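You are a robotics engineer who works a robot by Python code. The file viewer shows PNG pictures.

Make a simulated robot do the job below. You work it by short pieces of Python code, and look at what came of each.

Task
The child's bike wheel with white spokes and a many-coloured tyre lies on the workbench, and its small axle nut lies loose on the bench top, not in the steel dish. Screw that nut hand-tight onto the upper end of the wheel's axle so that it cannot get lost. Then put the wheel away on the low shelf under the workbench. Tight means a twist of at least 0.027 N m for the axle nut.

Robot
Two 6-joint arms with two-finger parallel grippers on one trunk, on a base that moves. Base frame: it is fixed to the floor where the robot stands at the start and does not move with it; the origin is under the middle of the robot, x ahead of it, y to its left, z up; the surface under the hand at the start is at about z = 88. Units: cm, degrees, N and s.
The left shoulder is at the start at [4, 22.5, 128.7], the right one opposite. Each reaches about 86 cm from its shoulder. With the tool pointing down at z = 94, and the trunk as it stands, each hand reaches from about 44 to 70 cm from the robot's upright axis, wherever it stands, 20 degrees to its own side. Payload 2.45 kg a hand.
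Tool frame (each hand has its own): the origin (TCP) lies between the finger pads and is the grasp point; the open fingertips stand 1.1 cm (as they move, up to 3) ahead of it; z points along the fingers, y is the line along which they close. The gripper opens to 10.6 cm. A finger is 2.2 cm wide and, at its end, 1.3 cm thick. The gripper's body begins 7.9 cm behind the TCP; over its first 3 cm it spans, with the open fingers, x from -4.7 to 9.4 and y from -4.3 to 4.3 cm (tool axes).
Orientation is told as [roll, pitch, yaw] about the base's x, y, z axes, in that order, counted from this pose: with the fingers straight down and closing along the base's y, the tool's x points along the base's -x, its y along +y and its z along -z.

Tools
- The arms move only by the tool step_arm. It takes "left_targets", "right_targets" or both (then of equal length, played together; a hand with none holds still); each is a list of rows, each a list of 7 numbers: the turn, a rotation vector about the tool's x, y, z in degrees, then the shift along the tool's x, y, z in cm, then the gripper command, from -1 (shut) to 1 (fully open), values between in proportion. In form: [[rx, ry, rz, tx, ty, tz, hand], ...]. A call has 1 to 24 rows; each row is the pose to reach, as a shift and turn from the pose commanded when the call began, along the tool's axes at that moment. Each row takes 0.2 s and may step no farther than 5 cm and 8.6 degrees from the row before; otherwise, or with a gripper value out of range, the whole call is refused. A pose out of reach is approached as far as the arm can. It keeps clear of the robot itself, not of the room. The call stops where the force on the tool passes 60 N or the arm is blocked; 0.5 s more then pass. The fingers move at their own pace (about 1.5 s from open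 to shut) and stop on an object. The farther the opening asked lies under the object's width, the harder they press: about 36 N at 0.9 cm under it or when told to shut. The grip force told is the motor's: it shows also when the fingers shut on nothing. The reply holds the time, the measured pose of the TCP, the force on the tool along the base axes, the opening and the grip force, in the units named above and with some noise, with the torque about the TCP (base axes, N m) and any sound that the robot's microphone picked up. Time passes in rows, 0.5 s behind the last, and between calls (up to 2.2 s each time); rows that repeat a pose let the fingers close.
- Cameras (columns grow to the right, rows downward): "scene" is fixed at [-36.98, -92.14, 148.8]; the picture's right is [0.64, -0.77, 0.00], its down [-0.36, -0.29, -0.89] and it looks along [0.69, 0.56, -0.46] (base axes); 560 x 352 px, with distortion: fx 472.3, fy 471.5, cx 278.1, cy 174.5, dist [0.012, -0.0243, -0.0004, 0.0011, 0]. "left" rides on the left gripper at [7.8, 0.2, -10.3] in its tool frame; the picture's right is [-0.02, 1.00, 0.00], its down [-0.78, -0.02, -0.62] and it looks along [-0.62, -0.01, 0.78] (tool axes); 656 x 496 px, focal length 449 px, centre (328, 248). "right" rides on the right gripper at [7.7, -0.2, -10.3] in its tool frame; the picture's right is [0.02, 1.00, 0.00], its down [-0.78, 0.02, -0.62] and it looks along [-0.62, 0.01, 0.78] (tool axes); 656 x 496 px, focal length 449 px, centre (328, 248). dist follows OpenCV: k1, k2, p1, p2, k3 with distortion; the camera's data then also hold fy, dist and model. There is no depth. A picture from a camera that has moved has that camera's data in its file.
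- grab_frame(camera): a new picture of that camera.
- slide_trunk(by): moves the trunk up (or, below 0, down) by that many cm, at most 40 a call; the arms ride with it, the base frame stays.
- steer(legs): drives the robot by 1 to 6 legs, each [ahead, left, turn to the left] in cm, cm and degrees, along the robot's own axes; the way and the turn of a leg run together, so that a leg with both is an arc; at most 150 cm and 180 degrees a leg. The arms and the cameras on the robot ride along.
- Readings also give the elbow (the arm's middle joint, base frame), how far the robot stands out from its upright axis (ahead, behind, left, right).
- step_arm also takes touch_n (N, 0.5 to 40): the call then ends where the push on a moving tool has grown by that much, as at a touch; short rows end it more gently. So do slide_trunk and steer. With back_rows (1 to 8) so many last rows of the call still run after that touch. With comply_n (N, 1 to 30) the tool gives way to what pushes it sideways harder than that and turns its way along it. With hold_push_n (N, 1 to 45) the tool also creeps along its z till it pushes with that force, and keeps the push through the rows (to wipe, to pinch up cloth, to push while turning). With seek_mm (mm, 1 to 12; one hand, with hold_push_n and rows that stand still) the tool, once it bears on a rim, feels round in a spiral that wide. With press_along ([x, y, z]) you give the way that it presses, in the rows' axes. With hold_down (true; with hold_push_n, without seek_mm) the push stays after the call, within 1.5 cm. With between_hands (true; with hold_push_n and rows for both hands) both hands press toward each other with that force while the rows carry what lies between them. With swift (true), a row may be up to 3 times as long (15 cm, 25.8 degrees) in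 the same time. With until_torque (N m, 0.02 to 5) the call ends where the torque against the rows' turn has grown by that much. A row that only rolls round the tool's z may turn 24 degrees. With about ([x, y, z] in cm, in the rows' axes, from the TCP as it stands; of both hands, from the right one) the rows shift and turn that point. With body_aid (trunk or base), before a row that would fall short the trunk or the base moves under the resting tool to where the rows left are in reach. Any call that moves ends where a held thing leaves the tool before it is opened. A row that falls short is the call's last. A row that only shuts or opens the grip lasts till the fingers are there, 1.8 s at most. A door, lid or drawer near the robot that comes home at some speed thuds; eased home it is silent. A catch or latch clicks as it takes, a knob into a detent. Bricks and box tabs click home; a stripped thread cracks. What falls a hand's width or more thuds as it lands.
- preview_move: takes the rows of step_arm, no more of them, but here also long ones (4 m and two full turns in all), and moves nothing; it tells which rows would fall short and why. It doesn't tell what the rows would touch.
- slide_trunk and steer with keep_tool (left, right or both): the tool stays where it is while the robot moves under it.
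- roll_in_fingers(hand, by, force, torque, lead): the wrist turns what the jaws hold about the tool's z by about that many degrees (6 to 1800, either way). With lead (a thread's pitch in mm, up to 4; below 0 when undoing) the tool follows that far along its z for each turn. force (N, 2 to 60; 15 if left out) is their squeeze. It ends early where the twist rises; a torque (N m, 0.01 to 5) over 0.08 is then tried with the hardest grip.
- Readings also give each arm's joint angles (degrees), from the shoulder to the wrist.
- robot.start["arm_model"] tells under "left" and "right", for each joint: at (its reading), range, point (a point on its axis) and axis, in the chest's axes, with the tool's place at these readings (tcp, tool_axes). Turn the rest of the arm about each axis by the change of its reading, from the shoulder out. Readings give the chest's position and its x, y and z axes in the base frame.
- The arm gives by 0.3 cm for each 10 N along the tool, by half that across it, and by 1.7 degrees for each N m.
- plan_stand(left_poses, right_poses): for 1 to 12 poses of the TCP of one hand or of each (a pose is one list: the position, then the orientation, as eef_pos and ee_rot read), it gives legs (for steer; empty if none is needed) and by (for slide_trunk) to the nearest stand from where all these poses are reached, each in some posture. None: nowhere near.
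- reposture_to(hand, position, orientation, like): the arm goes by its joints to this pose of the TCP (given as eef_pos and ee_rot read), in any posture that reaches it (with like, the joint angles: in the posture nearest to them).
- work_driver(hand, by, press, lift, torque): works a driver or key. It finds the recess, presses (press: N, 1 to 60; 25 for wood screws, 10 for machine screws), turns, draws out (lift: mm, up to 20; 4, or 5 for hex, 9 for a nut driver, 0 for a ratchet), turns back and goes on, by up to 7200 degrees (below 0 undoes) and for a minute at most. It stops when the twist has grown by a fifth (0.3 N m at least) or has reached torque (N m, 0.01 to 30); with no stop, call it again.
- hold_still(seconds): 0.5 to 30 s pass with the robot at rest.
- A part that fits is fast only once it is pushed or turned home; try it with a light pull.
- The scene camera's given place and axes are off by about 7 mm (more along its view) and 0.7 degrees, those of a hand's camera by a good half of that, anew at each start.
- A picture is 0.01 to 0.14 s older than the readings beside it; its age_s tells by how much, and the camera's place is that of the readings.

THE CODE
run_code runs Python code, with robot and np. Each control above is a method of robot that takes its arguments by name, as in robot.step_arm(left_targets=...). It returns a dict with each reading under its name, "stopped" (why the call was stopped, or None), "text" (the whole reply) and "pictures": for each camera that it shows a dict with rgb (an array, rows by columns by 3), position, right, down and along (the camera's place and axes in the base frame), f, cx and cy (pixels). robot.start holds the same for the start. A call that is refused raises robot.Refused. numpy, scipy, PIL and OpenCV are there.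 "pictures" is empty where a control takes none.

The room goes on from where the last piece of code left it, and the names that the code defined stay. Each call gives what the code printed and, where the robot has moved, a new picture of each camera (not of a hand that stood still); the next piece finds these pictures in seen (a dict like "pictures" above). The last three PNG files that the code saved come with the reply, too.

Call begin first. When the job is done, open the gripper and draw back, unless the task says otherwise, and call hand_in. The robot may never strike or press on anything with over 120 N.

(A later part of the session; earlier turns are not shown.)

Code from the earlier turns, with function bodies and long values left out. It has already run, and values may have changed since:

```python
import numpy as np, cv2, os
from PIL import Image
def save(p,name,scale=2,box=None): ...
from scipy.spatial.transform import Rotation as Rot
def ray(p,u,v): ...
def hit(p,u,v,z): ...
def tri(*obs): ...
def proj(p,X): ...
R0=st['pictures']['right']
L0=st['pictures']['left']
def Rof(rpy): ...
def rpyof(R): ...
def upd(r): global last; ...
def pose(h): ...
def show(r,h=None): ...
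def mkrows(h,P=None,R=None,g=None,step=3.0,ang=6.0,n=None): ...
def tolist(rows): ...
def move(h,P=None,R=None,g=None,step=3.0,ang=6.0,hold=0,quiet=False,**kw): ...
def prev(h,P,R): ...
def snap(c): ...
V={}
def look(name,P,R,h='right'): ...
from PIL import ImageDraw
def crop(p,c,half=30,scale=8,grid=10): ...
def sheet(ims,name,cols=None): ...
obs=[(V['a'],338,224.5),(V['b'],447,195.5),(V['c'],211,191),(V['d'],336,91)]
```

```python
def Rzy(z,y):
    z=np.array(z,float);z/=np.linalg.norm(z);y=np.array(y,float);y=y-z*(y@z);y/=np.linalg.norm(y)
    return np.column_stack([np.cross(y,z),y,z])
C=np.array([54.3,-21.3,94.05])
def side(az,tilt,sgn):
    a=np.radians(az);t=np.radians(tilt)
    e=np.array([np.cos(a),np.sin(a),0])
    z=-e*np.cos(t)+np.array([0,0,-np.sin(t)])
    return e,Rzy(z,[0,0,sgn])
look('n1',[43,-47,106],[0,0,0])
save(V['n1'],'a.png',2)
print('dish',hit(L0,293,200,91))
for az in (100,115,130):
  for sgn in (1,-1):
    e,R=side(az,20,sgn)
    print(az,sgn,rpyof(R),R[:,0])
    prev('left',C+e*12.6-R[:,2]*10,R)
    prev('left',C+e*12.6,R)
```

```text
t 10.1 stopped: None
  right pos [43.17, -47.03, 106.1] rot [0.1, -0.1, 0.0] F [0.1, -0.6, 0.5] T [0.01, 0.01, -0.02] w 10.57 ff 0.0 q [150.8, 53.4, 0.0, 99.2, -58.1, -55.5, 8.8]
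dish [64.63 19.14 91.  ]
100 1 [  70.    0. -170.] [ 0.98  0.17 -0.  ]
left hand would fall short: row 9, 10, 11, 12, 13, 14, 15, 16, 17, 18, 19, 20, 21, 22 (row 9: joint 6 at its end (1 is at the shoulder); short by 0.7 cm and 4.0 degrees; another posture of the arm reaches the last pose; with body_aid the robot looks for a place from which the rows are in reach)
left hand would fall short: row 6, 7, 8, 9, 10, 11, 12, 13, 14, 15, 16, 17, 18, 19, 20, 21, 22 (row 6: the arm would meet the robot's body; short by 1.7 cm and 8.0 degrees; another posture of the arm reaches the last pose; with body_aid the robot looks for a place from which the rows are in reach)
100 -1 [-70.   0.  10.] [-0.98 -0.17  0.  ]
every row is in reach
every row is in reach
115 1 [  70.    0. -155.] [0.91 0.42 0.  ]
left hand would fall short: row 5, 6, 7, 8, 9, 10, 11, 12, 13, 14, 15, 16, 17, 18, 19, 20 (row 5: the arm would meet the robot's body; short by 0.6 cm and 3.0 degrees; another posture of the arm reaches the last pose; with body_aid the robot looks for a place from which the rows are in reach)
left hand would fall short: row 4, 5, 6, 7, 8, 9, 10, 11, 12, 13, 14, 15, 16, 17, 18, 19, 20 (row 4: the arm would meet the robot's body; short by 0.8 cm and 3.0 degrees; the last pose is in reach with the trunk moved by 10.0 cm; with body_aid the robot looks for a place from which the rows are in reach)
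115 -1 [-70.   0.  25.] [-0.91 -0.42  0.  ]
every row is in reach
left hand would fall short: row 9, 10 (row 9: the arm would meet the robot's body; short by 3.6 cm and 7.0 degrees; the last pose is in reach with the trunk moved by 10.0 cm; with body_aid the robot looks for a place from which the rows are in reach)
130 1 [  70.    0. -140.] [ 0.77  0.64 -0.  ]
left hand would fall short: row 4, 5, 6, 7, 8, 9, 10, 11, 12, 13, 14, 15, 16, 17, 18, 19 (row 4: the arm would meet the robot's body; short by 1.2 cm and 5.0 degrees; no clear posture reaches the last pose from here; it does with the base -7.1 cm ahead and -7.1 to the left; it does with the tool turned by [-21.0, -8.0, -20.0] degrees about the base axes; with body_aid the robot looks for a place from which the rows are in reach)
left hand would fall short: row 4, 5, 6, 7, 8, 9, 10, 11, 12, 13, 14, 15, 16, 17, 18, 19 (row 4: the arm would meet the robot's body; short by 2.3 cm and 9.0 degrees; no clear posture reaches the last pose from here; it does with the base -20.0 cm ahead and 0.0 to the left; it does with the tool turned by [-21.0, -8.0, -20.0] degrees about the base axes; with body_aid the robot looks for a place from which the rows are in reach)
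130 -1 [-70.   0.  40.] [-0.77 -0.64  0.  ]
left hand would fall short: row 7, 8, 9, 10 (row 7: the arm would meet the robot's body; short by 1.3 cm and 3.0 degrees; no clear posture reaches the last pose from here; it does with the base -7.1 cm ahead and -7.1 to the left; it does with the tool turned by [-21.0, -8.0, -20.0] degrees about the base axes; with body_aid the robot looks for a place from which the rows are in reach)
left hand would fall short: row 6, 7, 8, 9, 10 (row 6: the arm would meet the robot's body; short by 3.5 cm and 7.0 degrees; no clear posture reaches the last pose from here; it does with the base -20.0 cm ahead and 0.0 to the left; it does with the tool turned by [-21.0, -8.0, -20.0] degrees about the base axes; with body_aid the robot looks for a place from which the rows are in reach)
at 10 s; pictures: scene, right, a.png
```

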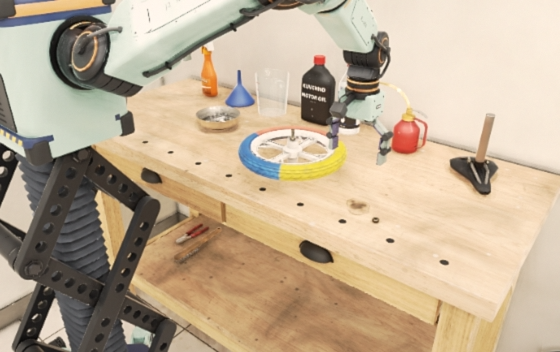

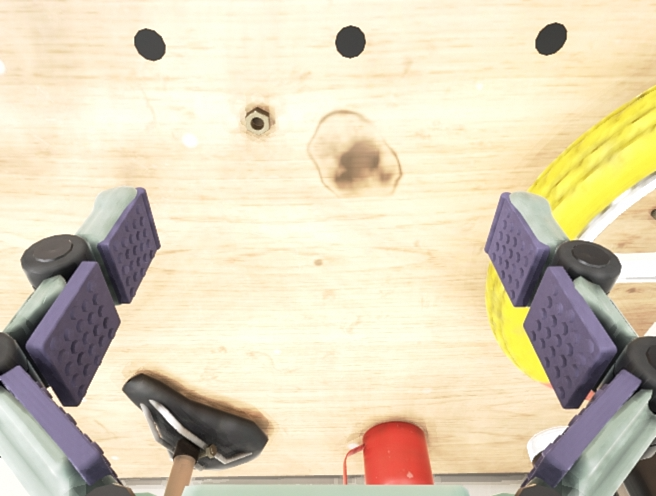

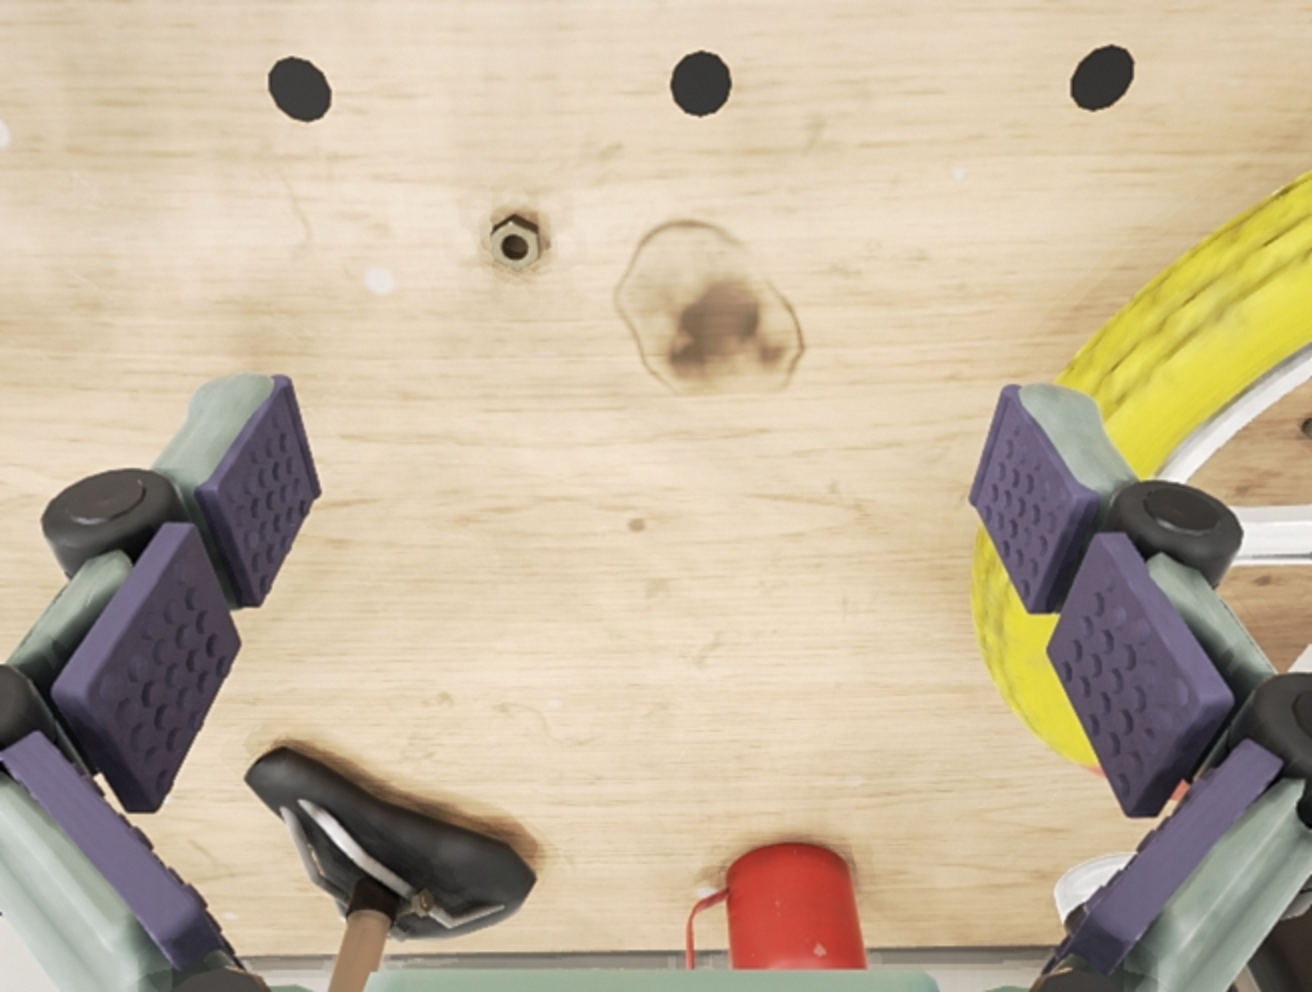

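```python
e,RL=side(100,20,-1)
move('left',C+e*12.6-RL[:,2]*14+[0,0,6],RL,g=0.35)
r=move('left',C+e*12.6-RL[:,2]*12,RL,hold=2)
print(r['text'])
V['l1']=snap('left');save(V['l1'],'a.png',2)
save(snap('scene'),'b.png',3)
```

```text
t 13.0 stopped: None
  left pos [50.01, 3.71, 105.0] rot [-70.1, -0.1, 10.4] F [-0.3, -0.4, 1.2] T [-0.03, 0.0, -0.03] w 7.19 ff 0.1 q [118.4, 2.7, 0.0, 101.1, 91.1, -67.5, -71.7]
t 14.3 stopped: None
  left pos [50.09, 2.49, 97.97] rot [-70.0, 0.1, 9.8] F [0.3, 0.3, 0.2] T [-0.02, -0.02, 0.01] w 7.19 ff 0.1 q [106.8, 0.1, 0.0, 92.7, 94.2, -68.2, -74.9]
time: 14.3
left_eef_pos: [50.09, 2.49, 97.97]
left_ee_rot: [-70.0, 0.1, 9.8]
left_wrist_force: [0.3, 0.3, 0.2]
left_mean force: [0.52, -0.14, -0.65]
left_ft_torque: [-0.02, -0.02, 0.01]
left_width: 7.19
left_finger_force: 0.1
left_joint angles: [106.8, 0.1, 0.0, 92.7, 94.2, -68.2, -74.9]
left_elbow: [35.78, 22.68, 135.24]
right_eef_pos: [42.96, -46.92, 106.04]
right_ee_rot: [0.1, -0.1, 0.0]
right_wrist_force: [1.5, -0.2, -1.0]
right_mean force: [-0.07, 0.43, 0.03]
right_ft_torque: [-0.04, 0.0, 0.01]
right_width: 10.57
right_finger_force: 0.0
right_joint angles: [150.8, 53.5, 0.0, 99.2, -58.2, -55.5, 8.9]
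right_elbow: [16.08, -48.41, 143.99]
left joints allow a turn about the tool's z of: [90.0, -240.0]
trunk travel left (down, up): [-40.0, 10.6]
robot x, y, heading: [0.34, 0.22, -0.0]
stands out: [53.3, 33.1, 38.9, 55.7]
chest position: [-0.07, -0.0, 128.86]
chest axes: [[1.0, 0.0, 0.0], [0.0, 1.0, -0.0002], [0.0, 0.0002, 1.0]]
at 14 s; pictures: scene, left, a.png, b.png
```

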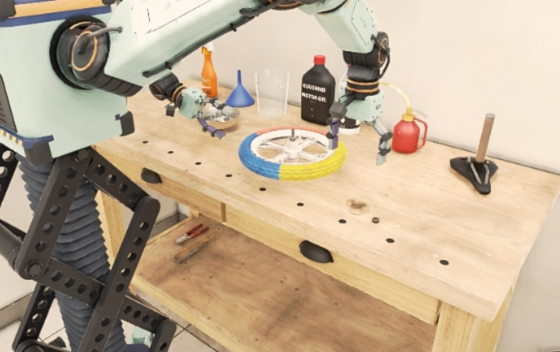

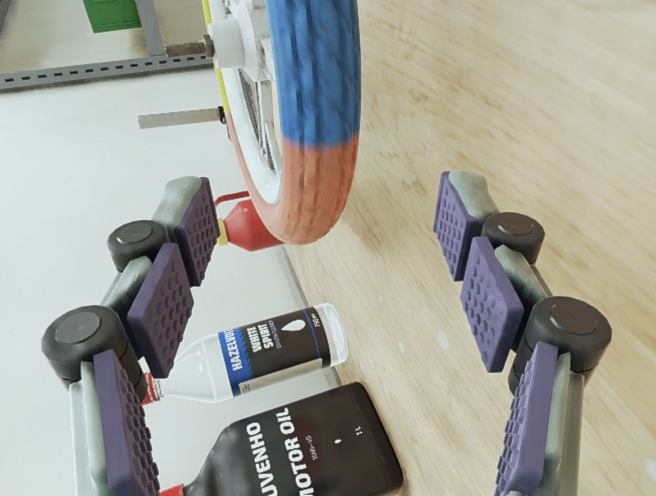

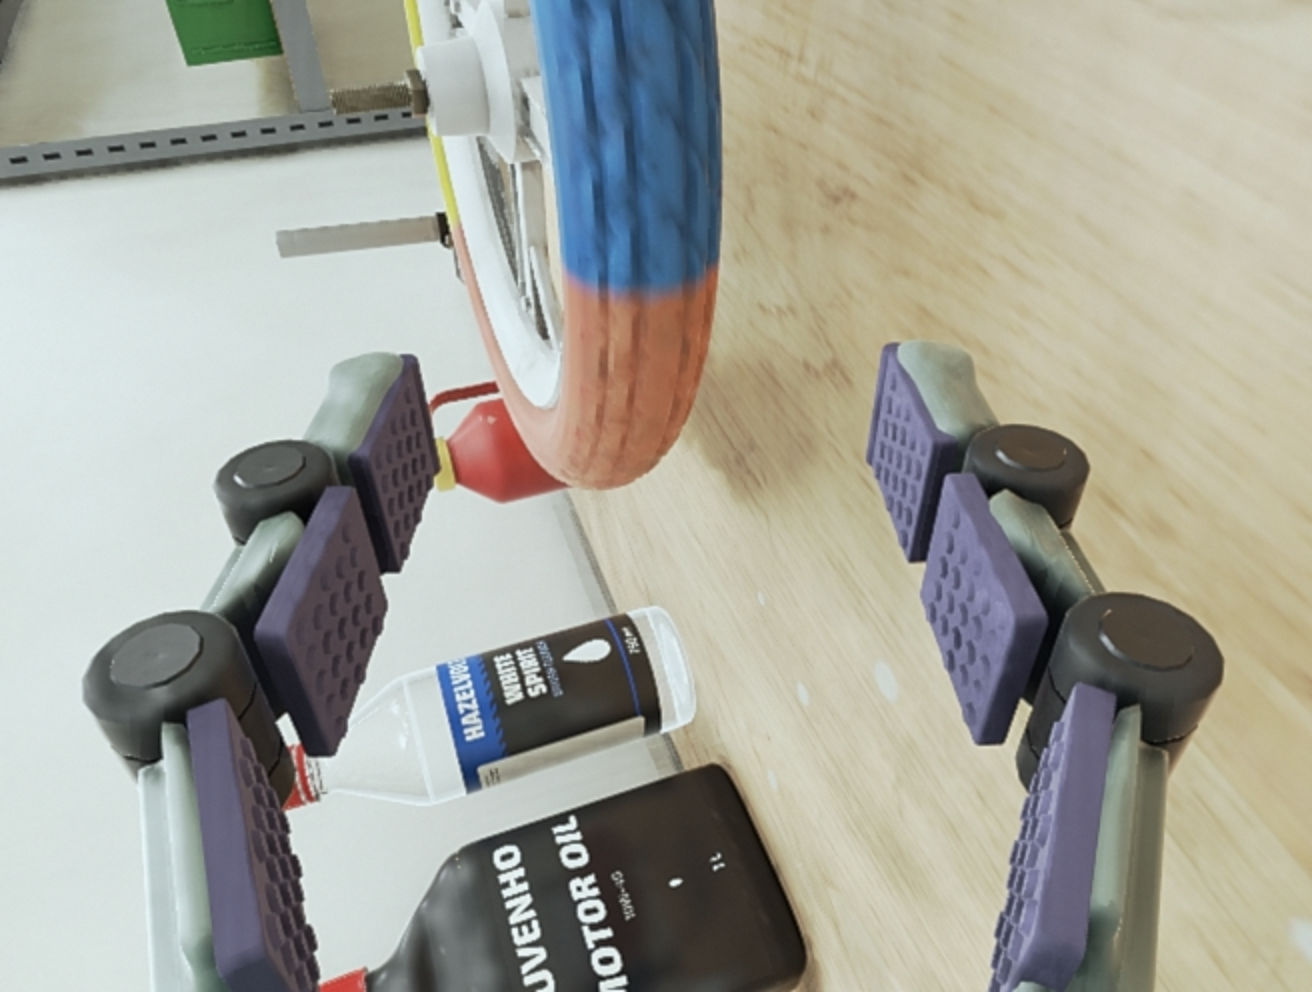

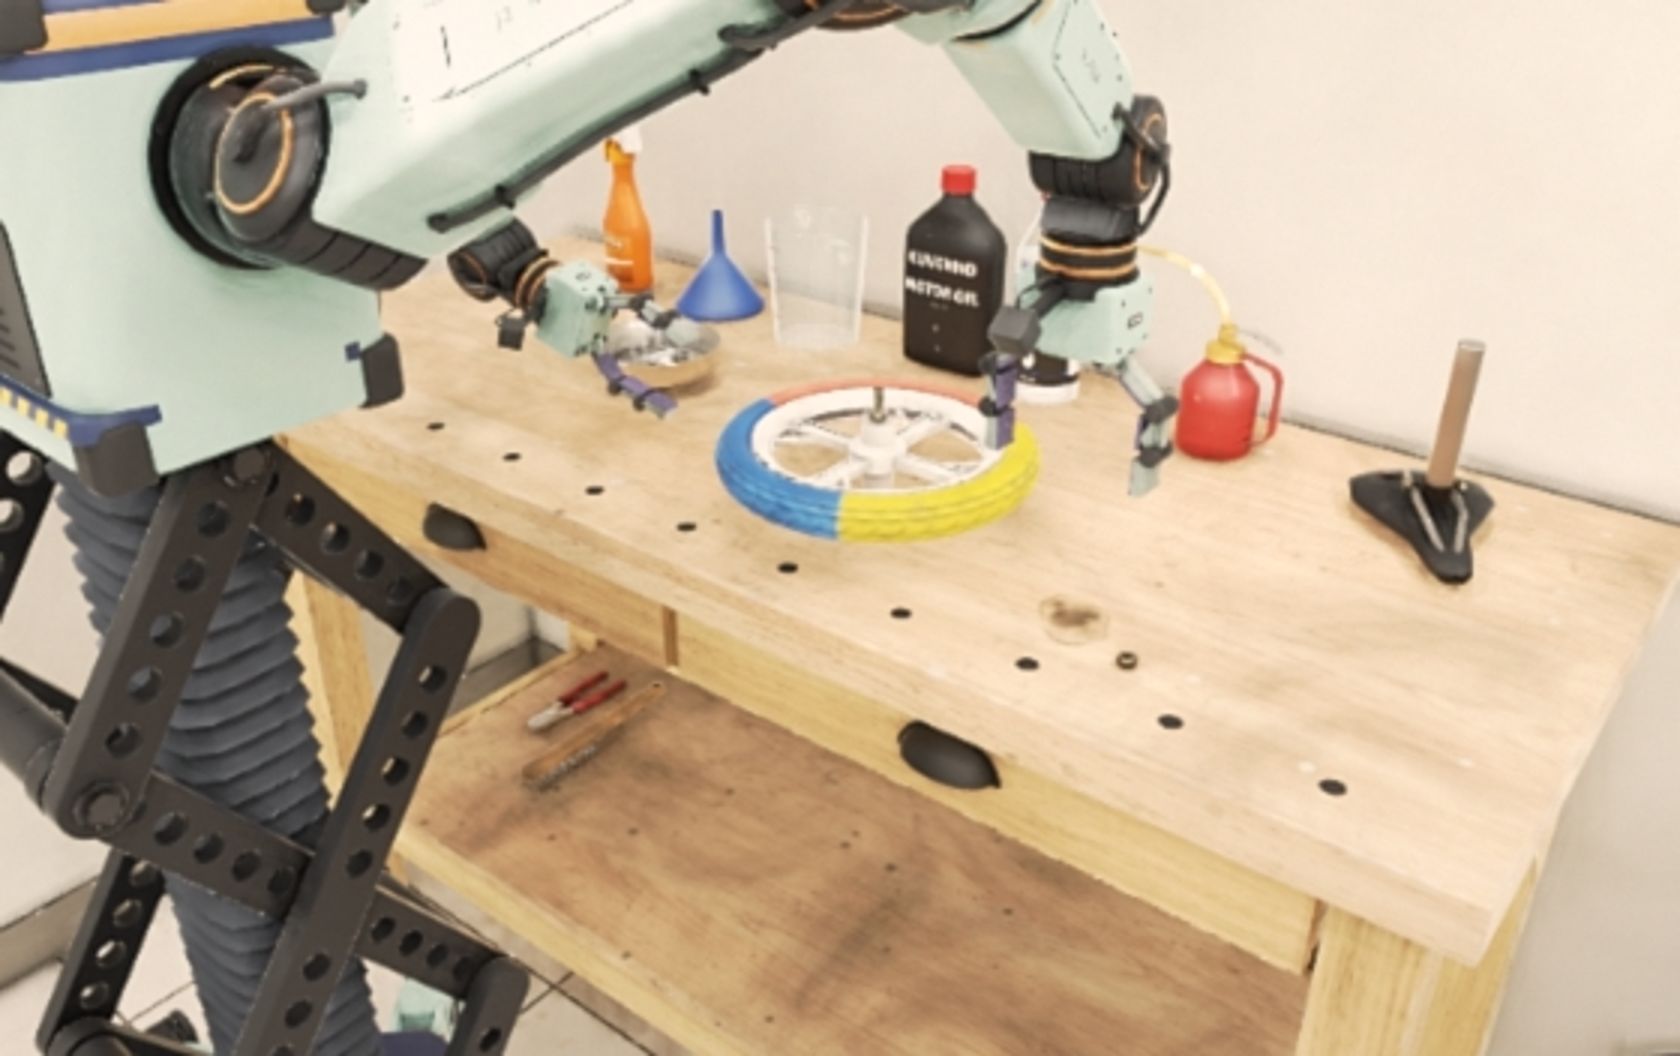

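```python
from scipy.optimize import least_squares
def tyremask(p):
    hsv=cv2.cvtColor(np.asarray(p['rgb']).astype(np.uint8),cv2.COLOR_RGB2HSV).astype(int)
    H,S,Vv=hsv[...,0],hsv[...,1],hsv[...,2]
    return ((H>98)&(H<112)&(S>110))|((H>25)&(H<35)&(S>130))|((H<11)&(S>85)&(Vv>140))
sil={'a':[(167,155),(180,215),(200,55),(338,305.5),(256,283),(440,275),(509,150),(480,67),(250,18)],
'b':[(199,110),(220,195),(300,281),(405,308.5),(490,293),(210,30)],
'c':[(456.5,105),(430,206),(340,288),(245,306.5),(160,291),(435,5)],
'd':[(85,100),(140,177),(210,221),(340,255.5),(480,213),(590,70),(64,10)],
'l1':[(360.5,100),(357,150),(345,210),(300,244.5),(265,222),(358,30),(239,162)]}
def resid(x,keys=sil):
    c=x[:3];R_,r_=x[3],x[4];Rm=Rot.from_rotvec([x[5],x[6],0]).as_matrix()
    th=np.linspace(0,2*np.pi,1440);ring=c+(Rm@np.array([R_*np.cos(th),R_*np.sin(th),0*th])).T
    out=[]
    for k in keys:
        for u,v in sil[k]:
            o,d=ray(V[k],u,v);w=ring-o
            out.append(np.min(np.linalg.norm(w-np.outer(w@d,d),axis=1))-r_)
    return np.array(out)
f=least_squares(resid,[54.3,-21.3,94,12.6,2,0,0],loss='soft_l1',f_scale=0.1,diff_step=1e-3,x_scale=[1,1,1,1,1,.1,.1])
print(f.x,np.degrees(f.x[5:]),resid(f.x))
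def totool(p,h,P=None,R=None):
    if P is None: P,R=pose(h)
    q=dict(p);q['position']=R.T@(p['position']-P)
    for k in('right','down','along'): q[k]=R.T@p[k]
    return q
def hity(p,u,v,y):
    o,d=ray(p,u,v); return o+d*(y-o[1])/d[1]
q=totool(V['l1'],'left');print({k:v for k,v in q.items() if k!='rgb'})
for nm,(u,v,s) in dict(Ltip1=(208,178,-1),Ltip2=(220,240,-1),Lb1=(185,228,-1),Lb2=(200,286,-1),Rtip1=(442,172,1),Rtip2=(434,232,1),Rb1=(470,222,1),Rb2=(455,280,1)).items():
    print(nm,hity(q,u,v,s*3.6))
print('axle top by left cam',proj(V['l1'],[54.33,-21.31,100.11]),proj(V['l1'],[54.3,-21.32,97.45]))
sheet([crop(V['l1'],(195,50),50,10)],'a.png')
```

```text
[ 54.07 -21.4   94.27  11.62   2.86   0.02   0.04] [1.15 2.39] [-0.12  0.02  0.16 -0.11 -0.46 -0.15 -0.07 -0.08  0.02 -0.07 -0.17 -0.06
 -0.01 -0.22  0.05  0.04 -0.07 -0.03 -0.01  0.02  0.11  0.49  0.56  0.05
  0.16  0.24 -0.09 -0.06 -0.03 -0.03  0.37  0.84  0.22 -0.05  0.09]
{'position': array([  7.81,   0.17, -10.46]), 'right': array([-0.02,  1.  , -0.  ]), 'down': array([-0.79, -0.02, -0.62]), 'along': array([-0.62, -0.01,  0.79]), 'f': 448.9, 'cx': 328.0, 'cy': 248.0, 'age_s': 0.028}
Ltip1 [ 1.14 -3.6   1.53]
Ltip2 [-1.13 -3.6   1.42]
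Lb1 [ 1.22 -3.6  -1.18]
Lb2 [-0.76 -3.6  -1.22]
Rtip1 [0.91 3.6  2.04]
Rtip2 [-1.31  3.6   1.9 ]
Rb1 [ 1.28  3.6  -1.22]
Rb2 [-0.87  3.6  -1.01]
axle top by left cam [176.64  47.01] [215.81  42.28]
at 14 s; pictures: a.png
```

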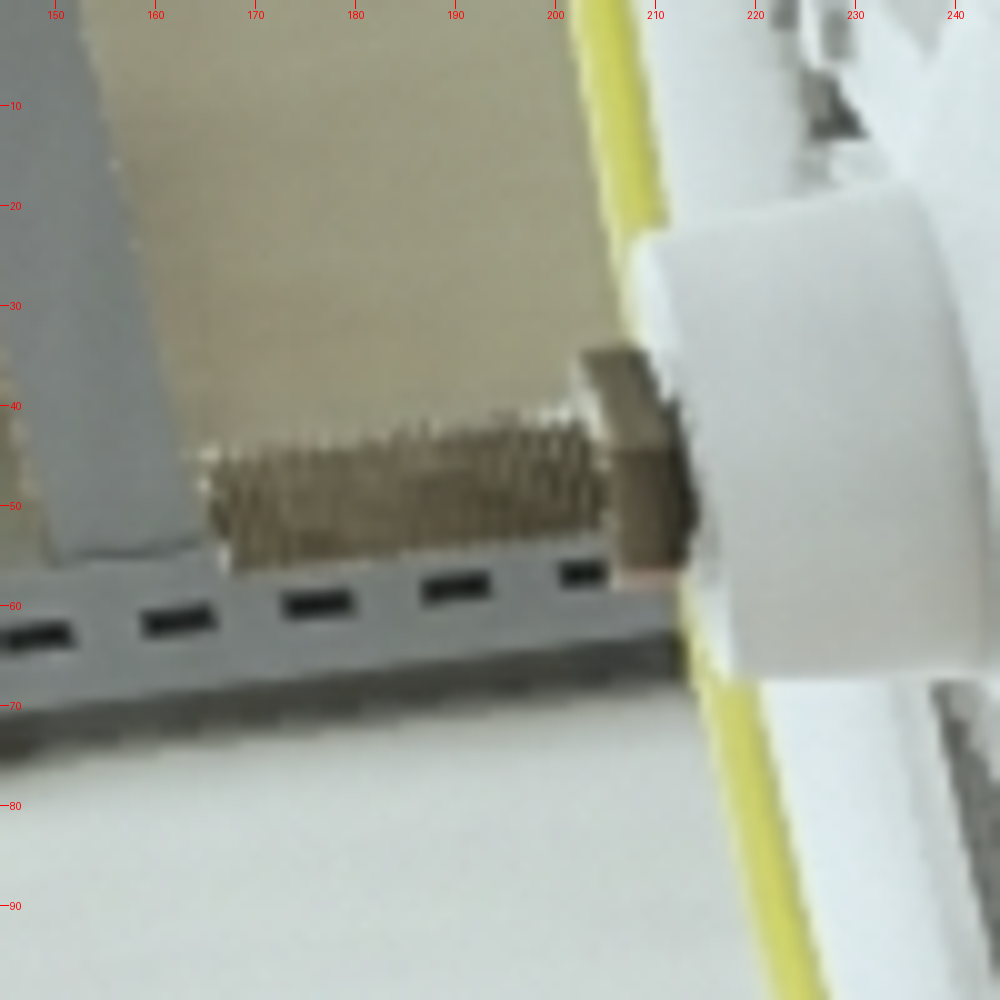

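```python
N0,res=tri((R0,144.3,148.7),(V['n1'],257.3,123.3));print(N0,res)
cal=[]
def calshot(h,P,R,lst):
    r=move(h,P,R,hold=3,quiet=True)
    if r['stopped']: print('STOP',r['stopped'])
    g=robot.grab_frame(camera=h);p=g['pictures'][h]
    p['P']=np.array(r[h+'_eef_pos']);p['R']=Rof(r[h+'_ee_rot'])
    lst.append(p);print(len(lst)-1,r[h+'_eef_pos'],r[h+'_ee_rot'],r[h+'_joint angles'][-1])
    return p
for yaw in (0,45,90,135):
    calshot('right',[46.5,-51,99],[0,0,yaw],cal)
sheet([Image.fromarray(p['rgb']) for p in cal],'a.png',2)
print(robot.grab_frame(camera='right').keys())
```

```text
[ 47.15 -51.41  88.62] [0.04, 0.04]
0 [46.77, -50.6, 98.65] [0.1, -0.1, 0.0] -7.3
1 [46.48, -51.41, 99.19] [0.0, 0.3, 44.9] -52.0
2 [46.2, -50.98, 99.16] [-0.2, -0.1, 90.2] -96.7
3 [46.52, -51.1, 99.0] [-0.1, -0.2, 134.7] -142.4
dict_keys(['stopped', 'text', 'taken', 'pictures'])
at 23 s; pictures: scene, right, a.png
```

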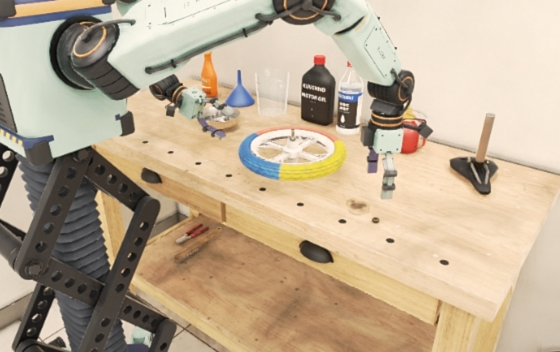

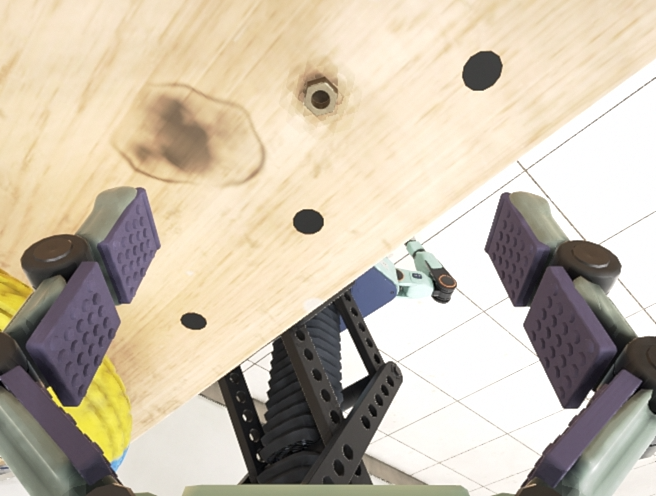

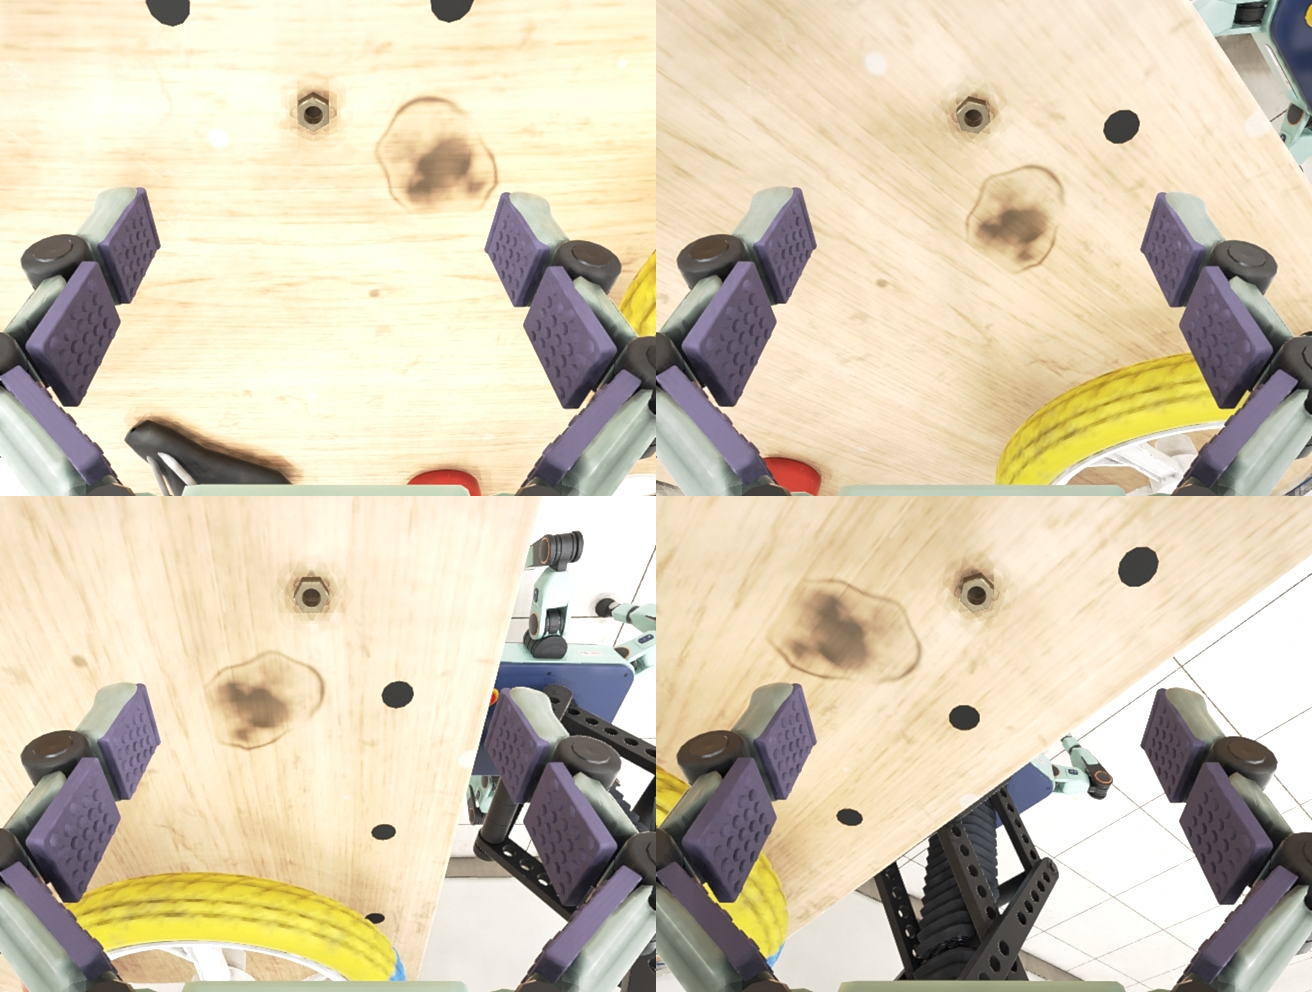

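```python
for P,R in [([46.5,-51,104],[0,0,70]),([46.5,-51,99],[0,0,-45]),([46.5,-51,99],[0,0,-90]),([46.5,-51,100],[0,0,-135]),([44,-51,100],[0,-20,-20]),([44,-48,100],[-15,0,0]),([43,-52,97],[0,0,0])]:
    calshot('right',P,R,cal)
sheet([Image.fromarray(p['rgb']) for p in cal[4:]],'a.png',3)
for i in range(3):
    r=upd(robot.hold_still(seconds=0.5));show(r,'right');print(r['chest position'])
```

```text
4 [46.59, -50.96, 103.84] [-0.1, 0.1, 70.3] -75.0
5 [46.41, -50.88, 99.16] [0.0, 0.3, -45.2] 38.6
6 [46.57, -51.2, 98.94] [0.0, -0.1, -90.1] 83.0
7 [46.41, -50.99, 100.04] [0.1, -0.1, -135.0] 129.0
8 [44.07, -50.98, 99.93] [0.2, -20.2, -19.8] 45.1
9 [43.85, -47.97, 99.95] [-14.9, 0.3, -0.2] 27.6
10 [43.26, -51.93, 96.98] [0.0, -0.5, -0.2] -1.3
t 43.5 stopped: None
  right pos [43.29, -51.92, 96.96] rot [-0.1, -0.5, -0.2] F [-0.6, -0.4, -0.1] T [-0.01, -0.06, 0.02] w 10.57 ff 0.0 q [134.0, 54.3, 0.0, 88.7, -53.3, -44.3, -1.2]
[-0.04, -0.07, 128.82]
t 44.0 stopped: None
  right pos [43.31, -51.91, 96.96] rot [-0.1, -0.5, -0.2] F [-0.5, -0.8, -0.8] T [-0.03, 0.01, 0.01] w 10.57 ff 0.0 q [134.0, 54.3, 0.0, 88.8, -53.4, -44.3, -1.2]
[-0.02, -0.06, 128.82]
t 44.5 stopped: None
  right pos [43.3, -51.92, 96.97] rot [-0.1, -0.5, -0.2] F [0.1, 0.5, 0.0] T [-0.01, 0.03, 0.0] w 10.57 ff 0.2 q [134.0, 54.2, 0.0, 88.8, -53.4, -44.3, -1.2]
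[-0.04, -0.07, 128.82]
at 45 s; pictures: scene, right, a.png
```

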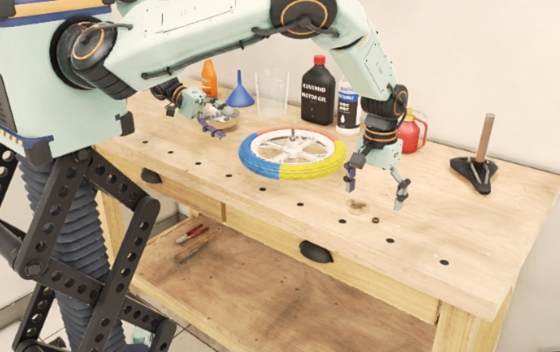

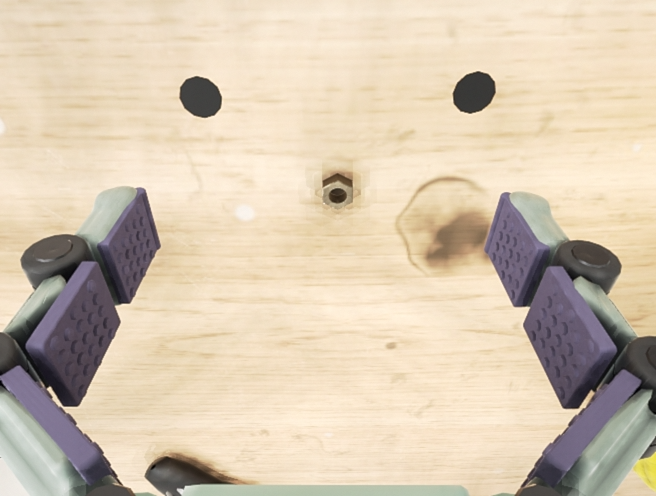

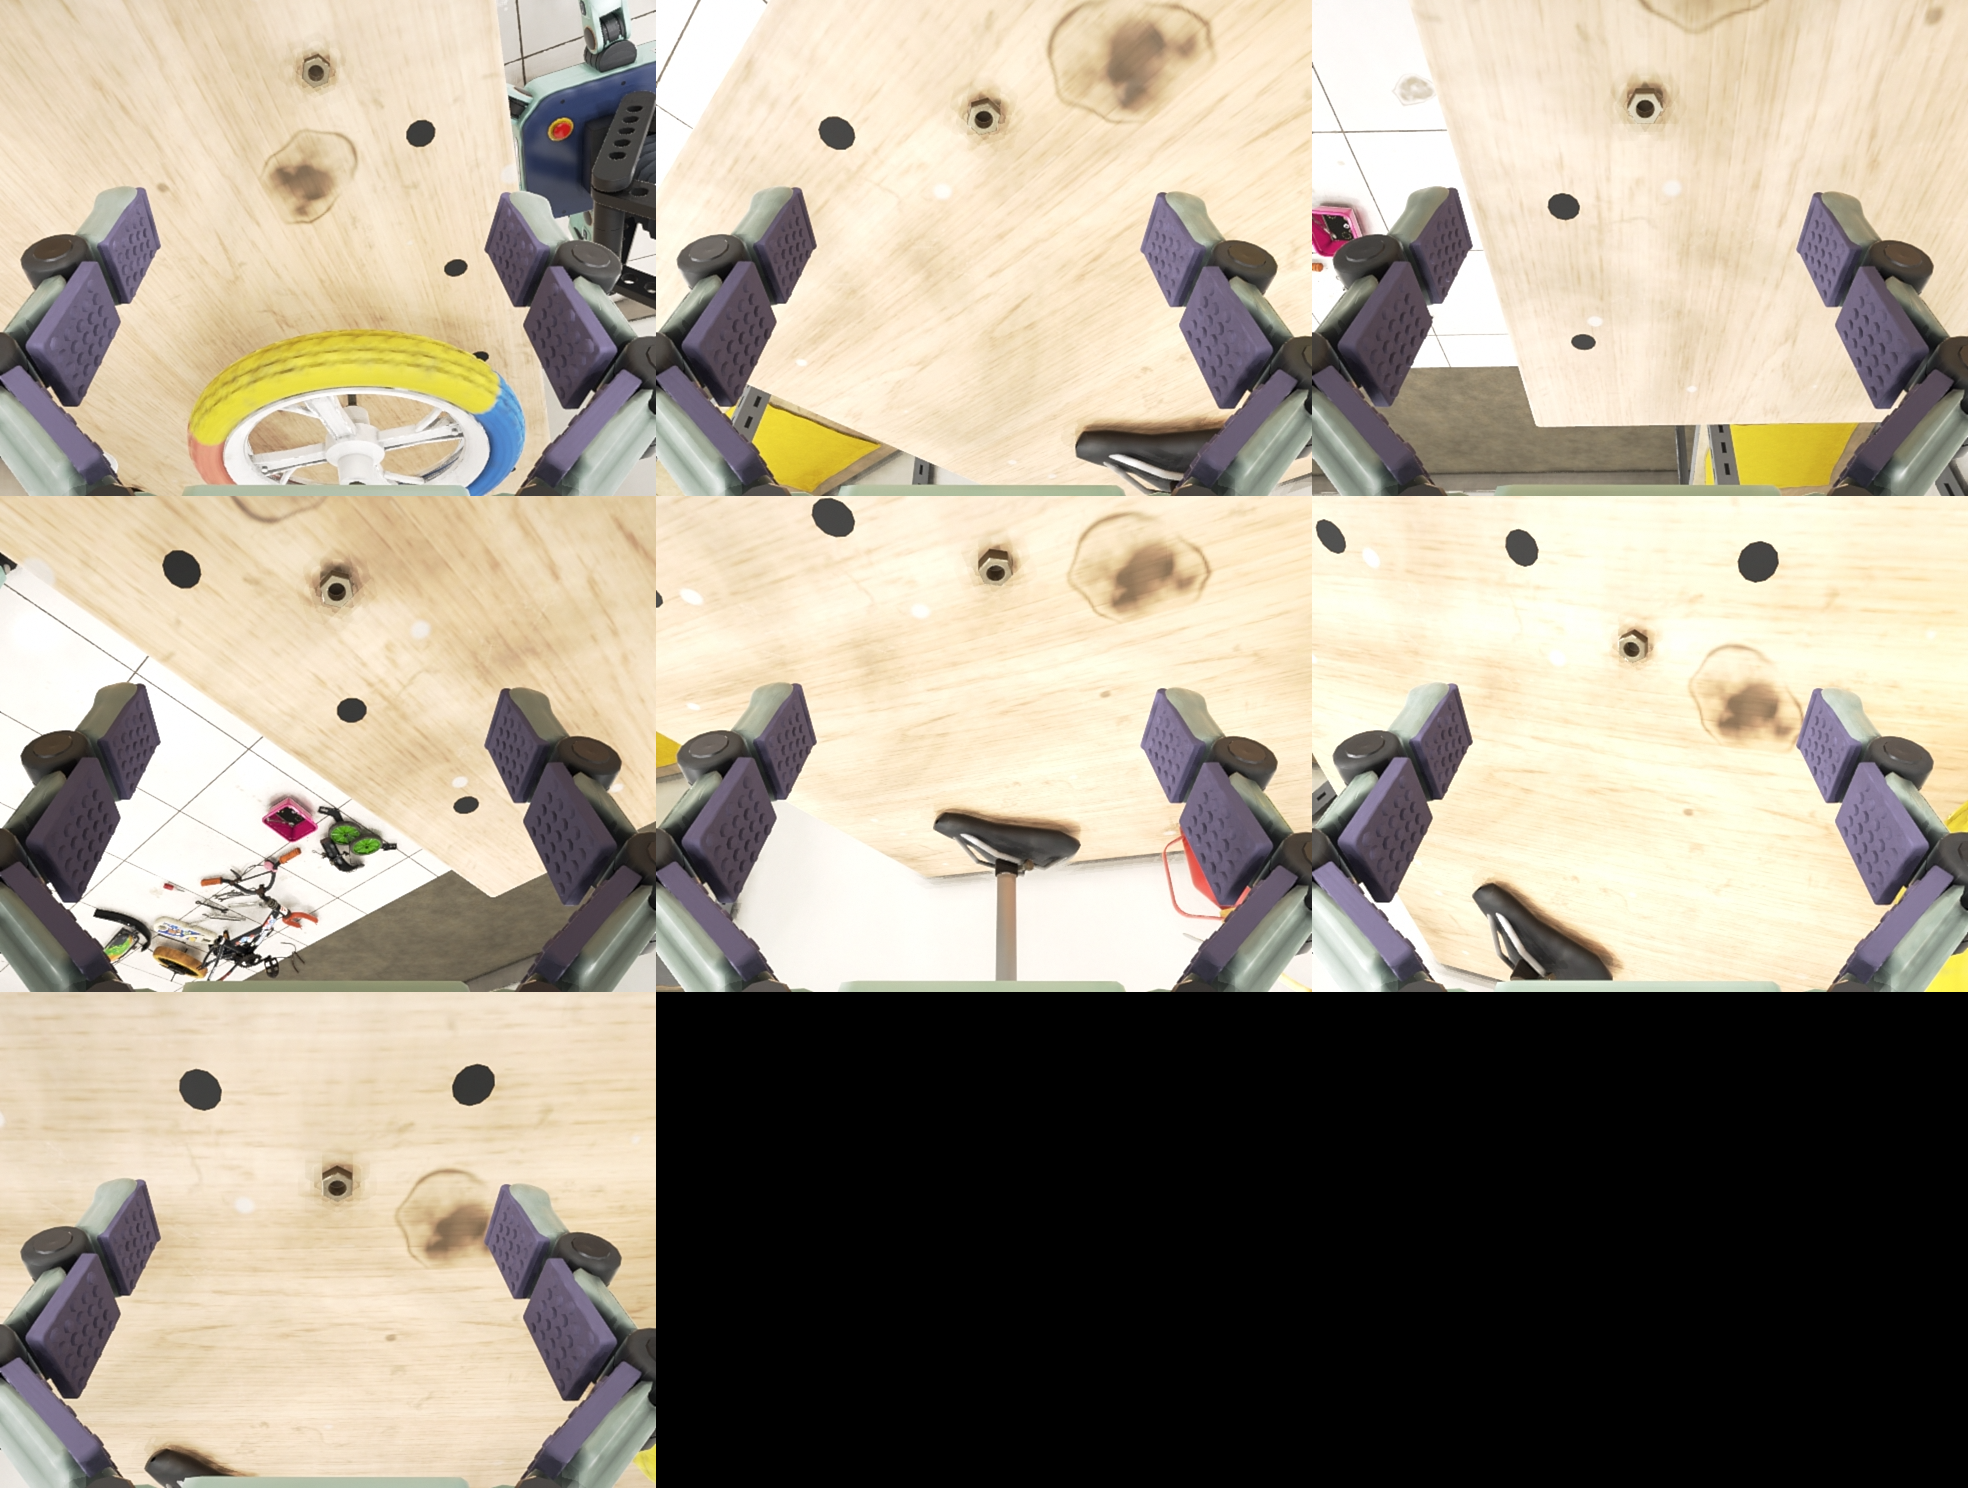

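```python
from scipy import ndimage as ndi
feat={'nut':np.array([47.15,-51.41,88.7]),'h1':np.array([41.75,-33.66,88.1]),'h2':np.array([42.12,-45.51,88.1]),'h3':np.array([42.5,-57.4,88.1]),'h4':np.array([42.9,-69.3,88.1])}
def blob(p,uv,nut=False):
    im=np.asarray(p['rgb']).astype(float);g=im.mean(2)
    m=(g<(115 if nut else 140))
    if nut: m=ndi.binary_opening(m,np.ones((3,3)))
    lab,n=ndi.label(m);best=None
    for i,s in enumerate(ndi.find_objects(lab)):
        mm=ndi.binary_fill_holes(lab[s]==i+1);a=mm.sum()
        if a<40 or a>3000: continue
        if s[0].start==0 or s[1].start==0 or s[0].stop==g.shape[0] or s[1].stop==g.shape[1]: continue
        vv,uu=np.nonzero(mm);c=np.array([uu.mean()+s[1].start,vv.mean()+s[0].start])
        cov=np.cov(uu,vv);fill=a/(4*np.pi*np.sqrt(np.linalg.det(cov)))
        if fill<0.96: continue
        d=np.linalg.norm(c-uv)
        if d<18 and (best is None or d<best[0]): best=(d,c,a)
    return best
views=cal+[R0,V['n1'],V['a']]
OBS=[]
for i,p in enumerate(views):
    for k,X in feat.items():
        if (X-p['position'])@p['along']<1: continue
        uv=proj(p,X)
        if not(5<uv[0]<650 and 5<uv[1]<490): continue
        b=blob(p,uv,k=='nut')
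        if b: OBS.append((i,k,b[1]));print(i,k,b[1],b[1]-uv,b[2])
def camR(p): return np.column_stack([p['right'],p['down'],p['along']])
def corr(p,x):
    q=dict(p);Rc=camR(p)
    q['position']=p['position']+Rc@x[:3]
    Rn=Rc@Rot.from_rotvec(np.radians(x[3:6])).as_matrix()
    q['right'],q['down'],q['along']=Rn.T
    if len(x)>6: q['f']=p['f']*(1+x[6]/100)
    return q
keys=list(feat)
def rs(x,nc):
    X={k:x[nc+3*j:nc+3*j+3] for j,k in enumerate(keys)}
    cs=[corr(p,x[:nc]) for p in views]
    o=[proj(cs[i],X[k])-uv for i,k,uv in OBS]
    return np.concatenate([np.ravel(o),x[:3]/0.4,x[3:6]/0.4])
for nc in (6,7):
    x0=np.concatenate([np.zeros(nc)]+[feat[k] for k in keys])
    f=least_squares(rs,x0,args=(nc,),loss='soft_l1')
    print(f.x[:nc],f.x[nc:].reshape(-1,3),'rms',np.sqrt(np.mean(f.fun[:-6]**2)))
    print(np.sqrt(np.diag(np.linalg.inv(f.jac.T@f.jac)))[:nc+3])
    if nc==6: XR=f.x[:6].copy();FE=dict(zip(keys,f.x[6:].reshape(-1,3)));print(f.fun[:-6].reshape(-1,2))
```

```text
0 nut [312.75 114.7 ] [ 1.5  -1.11] 272
1 nut [316.66 117.71] [1.21 4.2 ] 264
1 h2 [465.09 126.25] [-4.59  2.72] 950
2 nut [310.89 101.39] [-2.49  9.48] 271
2 h1 [383.16 335.55] [-4.14  0.3 ] 305
2 h2 [397.23 198.13] [-5.99  2.53] 671
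3 nut [320.25  99.16] [-0.66  9.47] 284
3 h1 [193.16 320.87] [-0.15 -0.1 ] 351
3 h2 [307.91 221.13] [-1.43  0.7 ] 621
3 h3 [481.78  70.33] [-4.15  3.13] 1236
4 nut [315.47  72.59] [-1.29  5.45] 209
4 h1 [455.34 267.37] [-5.09 -0.46] 316
4 h2 [420.26 133.  ] [-5.87  1.87] 617
5 nut [327.33 119.17] [-4.42 -1.41] 248
5 h3 [180.47 132.83] [-1.97  1.63] 924
6 nut [332.59 108.47] [-9.48 -1.57] 259
6 h3 [251.38 206.2 ] [-4.04 -1.37] 661
6 h4 [270.93 341.57] [-3.13 -2.75] 298
7 nut [336.36  95.57] [-9.48  5.43] 259
7 h2 [181.3   72.77] [-3.98  3.4 ] 1135
7 h3 [351.29 213.84] [-4.24  0.32] 588
7 h4 [465.73 308.71] [-5.16 -2.17] 345
8 nut [339.13  76.86] [-2.09 -1.31] 223
8 h3 [176.83  21.12] [-2.78  0.44] 1253
9 nut [318.97 153.03] [-2.03 -2.44] 178
9 h2 [445.71  65.35] [-4.67 -0.73] 1286
9 h3 [209.36  51.37] [-2.7  -0.19] 907
9 h4 [18.44 40.1 ] [-2.39 -0.17] 671
10 nut [336.95 195.69] [-1.14 -1.98] 226
10 h2 [473.06  92.44] [-5.96 -0.38] 1368
10 h3 [199.96  97.3 ] [-2.69  0.8 ] 1343
11 nut [143.83 148.68] [-0.23 -0.83] 60
11 h1 [351.3   88.23] [ 0.17 -1.11] 383
11 h2 [204.57  90.4 ] [-0.51 -0.27] 376
11 h3 [58.25 92.6 ] [-0.98  0.49] 378
12 nut [256.85 123.24] [-0.14  0.04] 136
12 h1 [550.73  38.59] [-3.86  0.76] 794
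12 h2 [350.08  41.41] [-2.38  1.9 ] 783
12 h3 [149.39  44.24] [-0.99  2.89] 778
[ 0.05 -0.04 -0.56 -0.12  0.35  0.2 ] [[ 46.95 -51.24  88.71]
 [ 41.62 -33.29  87.87]
 [ 42.   -45.37  87.94]
 [ 42.4  -57.49  87.86]
 [ 42.77 -69.8   87.68]] rms 1.0748949102404217
[0.07 0.11 0.14 0.17 0.15 0.17 0.03 0.02 0.14]
[[-1.74  0.6 ]
 [ 0.18 -1.12]
 [-0.55 -1.15]
 [ 2.63 -1.8 ]
 [ 0.83 -1.48]
 [ 1.92 -1.26]
 [-3.19  0.19]
 [-1.74 -0.  ]
 [-1.94  0.64]
 [-3.17 -0.12]
 [ 1.6   0.15]
 [ 1.08  0.36]
 [ 1.76  0.21]
 [-0.15 -0.59]
 [-0.53 -0.68]
 [ 0.86  1.46]
 [ 0.7   1.36]
 [ 0.16  0.88]
 [-0.63 -1.34]
 [-0.09 -0.26]
 [-0.38 -0.23]
 [ 0.07  0.17]
 [-0.43  1.32]
 [-0.4   1.29]
 [ 1.23  1.54]
 [ 0.42  1.92]
 [ 0.89  1.37]
 [ 0.66 -0.33]
 [ 0.54 -0.14]
 [-0.24  0.51]
 [ 0.15 -0.6 ]
 [ 0.1   0.15]
 [ 0.08  0.56]
 [ 0.04  0.22]
 [-0.24 -0.46]
 [-0.15 -0.66]
 [-0.29 -0.05]
 [-0.19 -0.77]
 [-0.97 -1.68]]
[-0.04 -0.07 -0.03 -0.17  0.64 -0.03 -2.29] [[ 46.94 -51.24  88.72]
 [ 41.5  -33.25  87.87]
 [ 41.97 -45.41  87.94]
 [ 42.44 -57.5   87.9 ]
 [ 42.88 -69.91  87.64]] rms 1.018159859170584
[0.08 0.1  0.24 0.17 0.2  0.19 0.93 0.03 0.02 0.13]
at 45 s; pictures: none, as the robot has not moved
```

```python
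cR=lambda p: corr(p,XR)
W={k:cR(V[k]) for k in 'abcd'}
print('top',tri((W['a'],337.6,224.2),(W['b'],445.8,196),(W['c'],210.3,191.3),(W['d'],335.8,90.3)))
print('locknut',tri((W['a'],337,205),(W['b'],437,171.5),(W['c'],218.8,167.5),(W['d'],335,73)))
for nm,o in dict(rl=[('a',235,189),('b',290.5,152),('c',91,149),('d',177.5,59.5)],rr=[('a',439,183.5),('b',565,144),('c',365.5,140.5),('d',493,50)],rf=[('a',339,263),('b',414.5,254),('c',248,251),('d',337,189)]).items():
    print(nm,tri(*[(W[k],u-.5,v-.5) for k,u,v in o]))
print('axle bottom',hit(cR(R0),469,215,87.9))
print('left pred',proj(V['l1'],tri((W['a'],337.6,224.2),(W['b'],445.8,196),(W['c'],210.3,191.3),(W['d'],335.8,90.3))[0]))
def ortho(p,c,z,half=2,ppc=150):
    n=int(2*half*ppc);g=(np.arange(n)+.5)/ppc-half
    X=c[0]-g[:,None]+0*g[None,:];Y=c[1]-g[None,:]+0*g[:,None]
    D=np.stack([X,Y,np.full_like(X,z)],-1)-p['position']
    zz=D@p['along'];u=p['cx']+p['f']*(D@p['right'])/zz;v=p['cy']+p.get('fy',p['f'])*(D@p['down'])/zz
    return Image.fromarray(cv2.remap(np.asarray(p['rgb']).astype(np.uint8),u.astype(np.float32),v.astype(np.float32),cv2.INTER_CUBIC))
sheet([ortho(cR(cal[i]),FE['nut'],88.71,1.5,150) for i in (0,2,3,6,7,10)],'a.png',3)
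q=totool(cR(cal[10]),'right',cal[10]['P'],cal[10]['R']);QR=dict(q);print({k:v for k,v in q.items() if k!='rgb'})
for nm,(u,v,s) in dict(Ltip1=(146,188,-1),Ltip2=(160,246,-1),Rtip1=(501,193,1),Rtip2=(485,249,1)).items():
    print(nm,hity(q,u,v,s*5.29))
```

```text
top (array([ 53.98, -21.09, 100.58]), [0.06, 0.04, 0.04, 0.07])
locknut (array([ 53.96, -21.08,  97.91]), [0.07, 0.07, 0.07, 0.12])
rl (array([ 54.35, -29.99,  94.88]), [0.03, 0.05, 0.05, 0.09])
rr (array([ 53.5 , -12.18,  94.75]), [0.04, 0.03, 0.05, 0.07])
rf (array([ 62.81, -20.62,  94.72]), [0.09, 0.06, 0.05, 0.06])
axle bottom [ 53.93 -20.84  87.9 ]
left pred [168.83  43.88]
{'position': array([  8.21,  -0.16, -10.79]), 'right': array([ 0.02,  1.  , -0.01]), 'down': array([-0.78,  0.01, -0.62]), 'along': array([-0.62,  0.02,  0.78]), 'f': 448.9, 'cx': 328.0, 'cy': 248.0, 'age_s': 0.036, 'P': array([ 43.26, -51.93,  96.98]), 'R': array([[-1.  ,  0.  ,  0.01],
       [ 0.  ,  1.  , -0.  ],
       [-0.01, -0.  , -1.  ]])}
Ltip1 [ 1.25 -5.29  0.7 ]
Ltip2 [-0.85 -5.29  0.6 ]
Rtip1 [1.22 5.29 0.8 ]
Rtip2 [-0.88  5.29  0.72]
at 45 s; pictures: a.png
```

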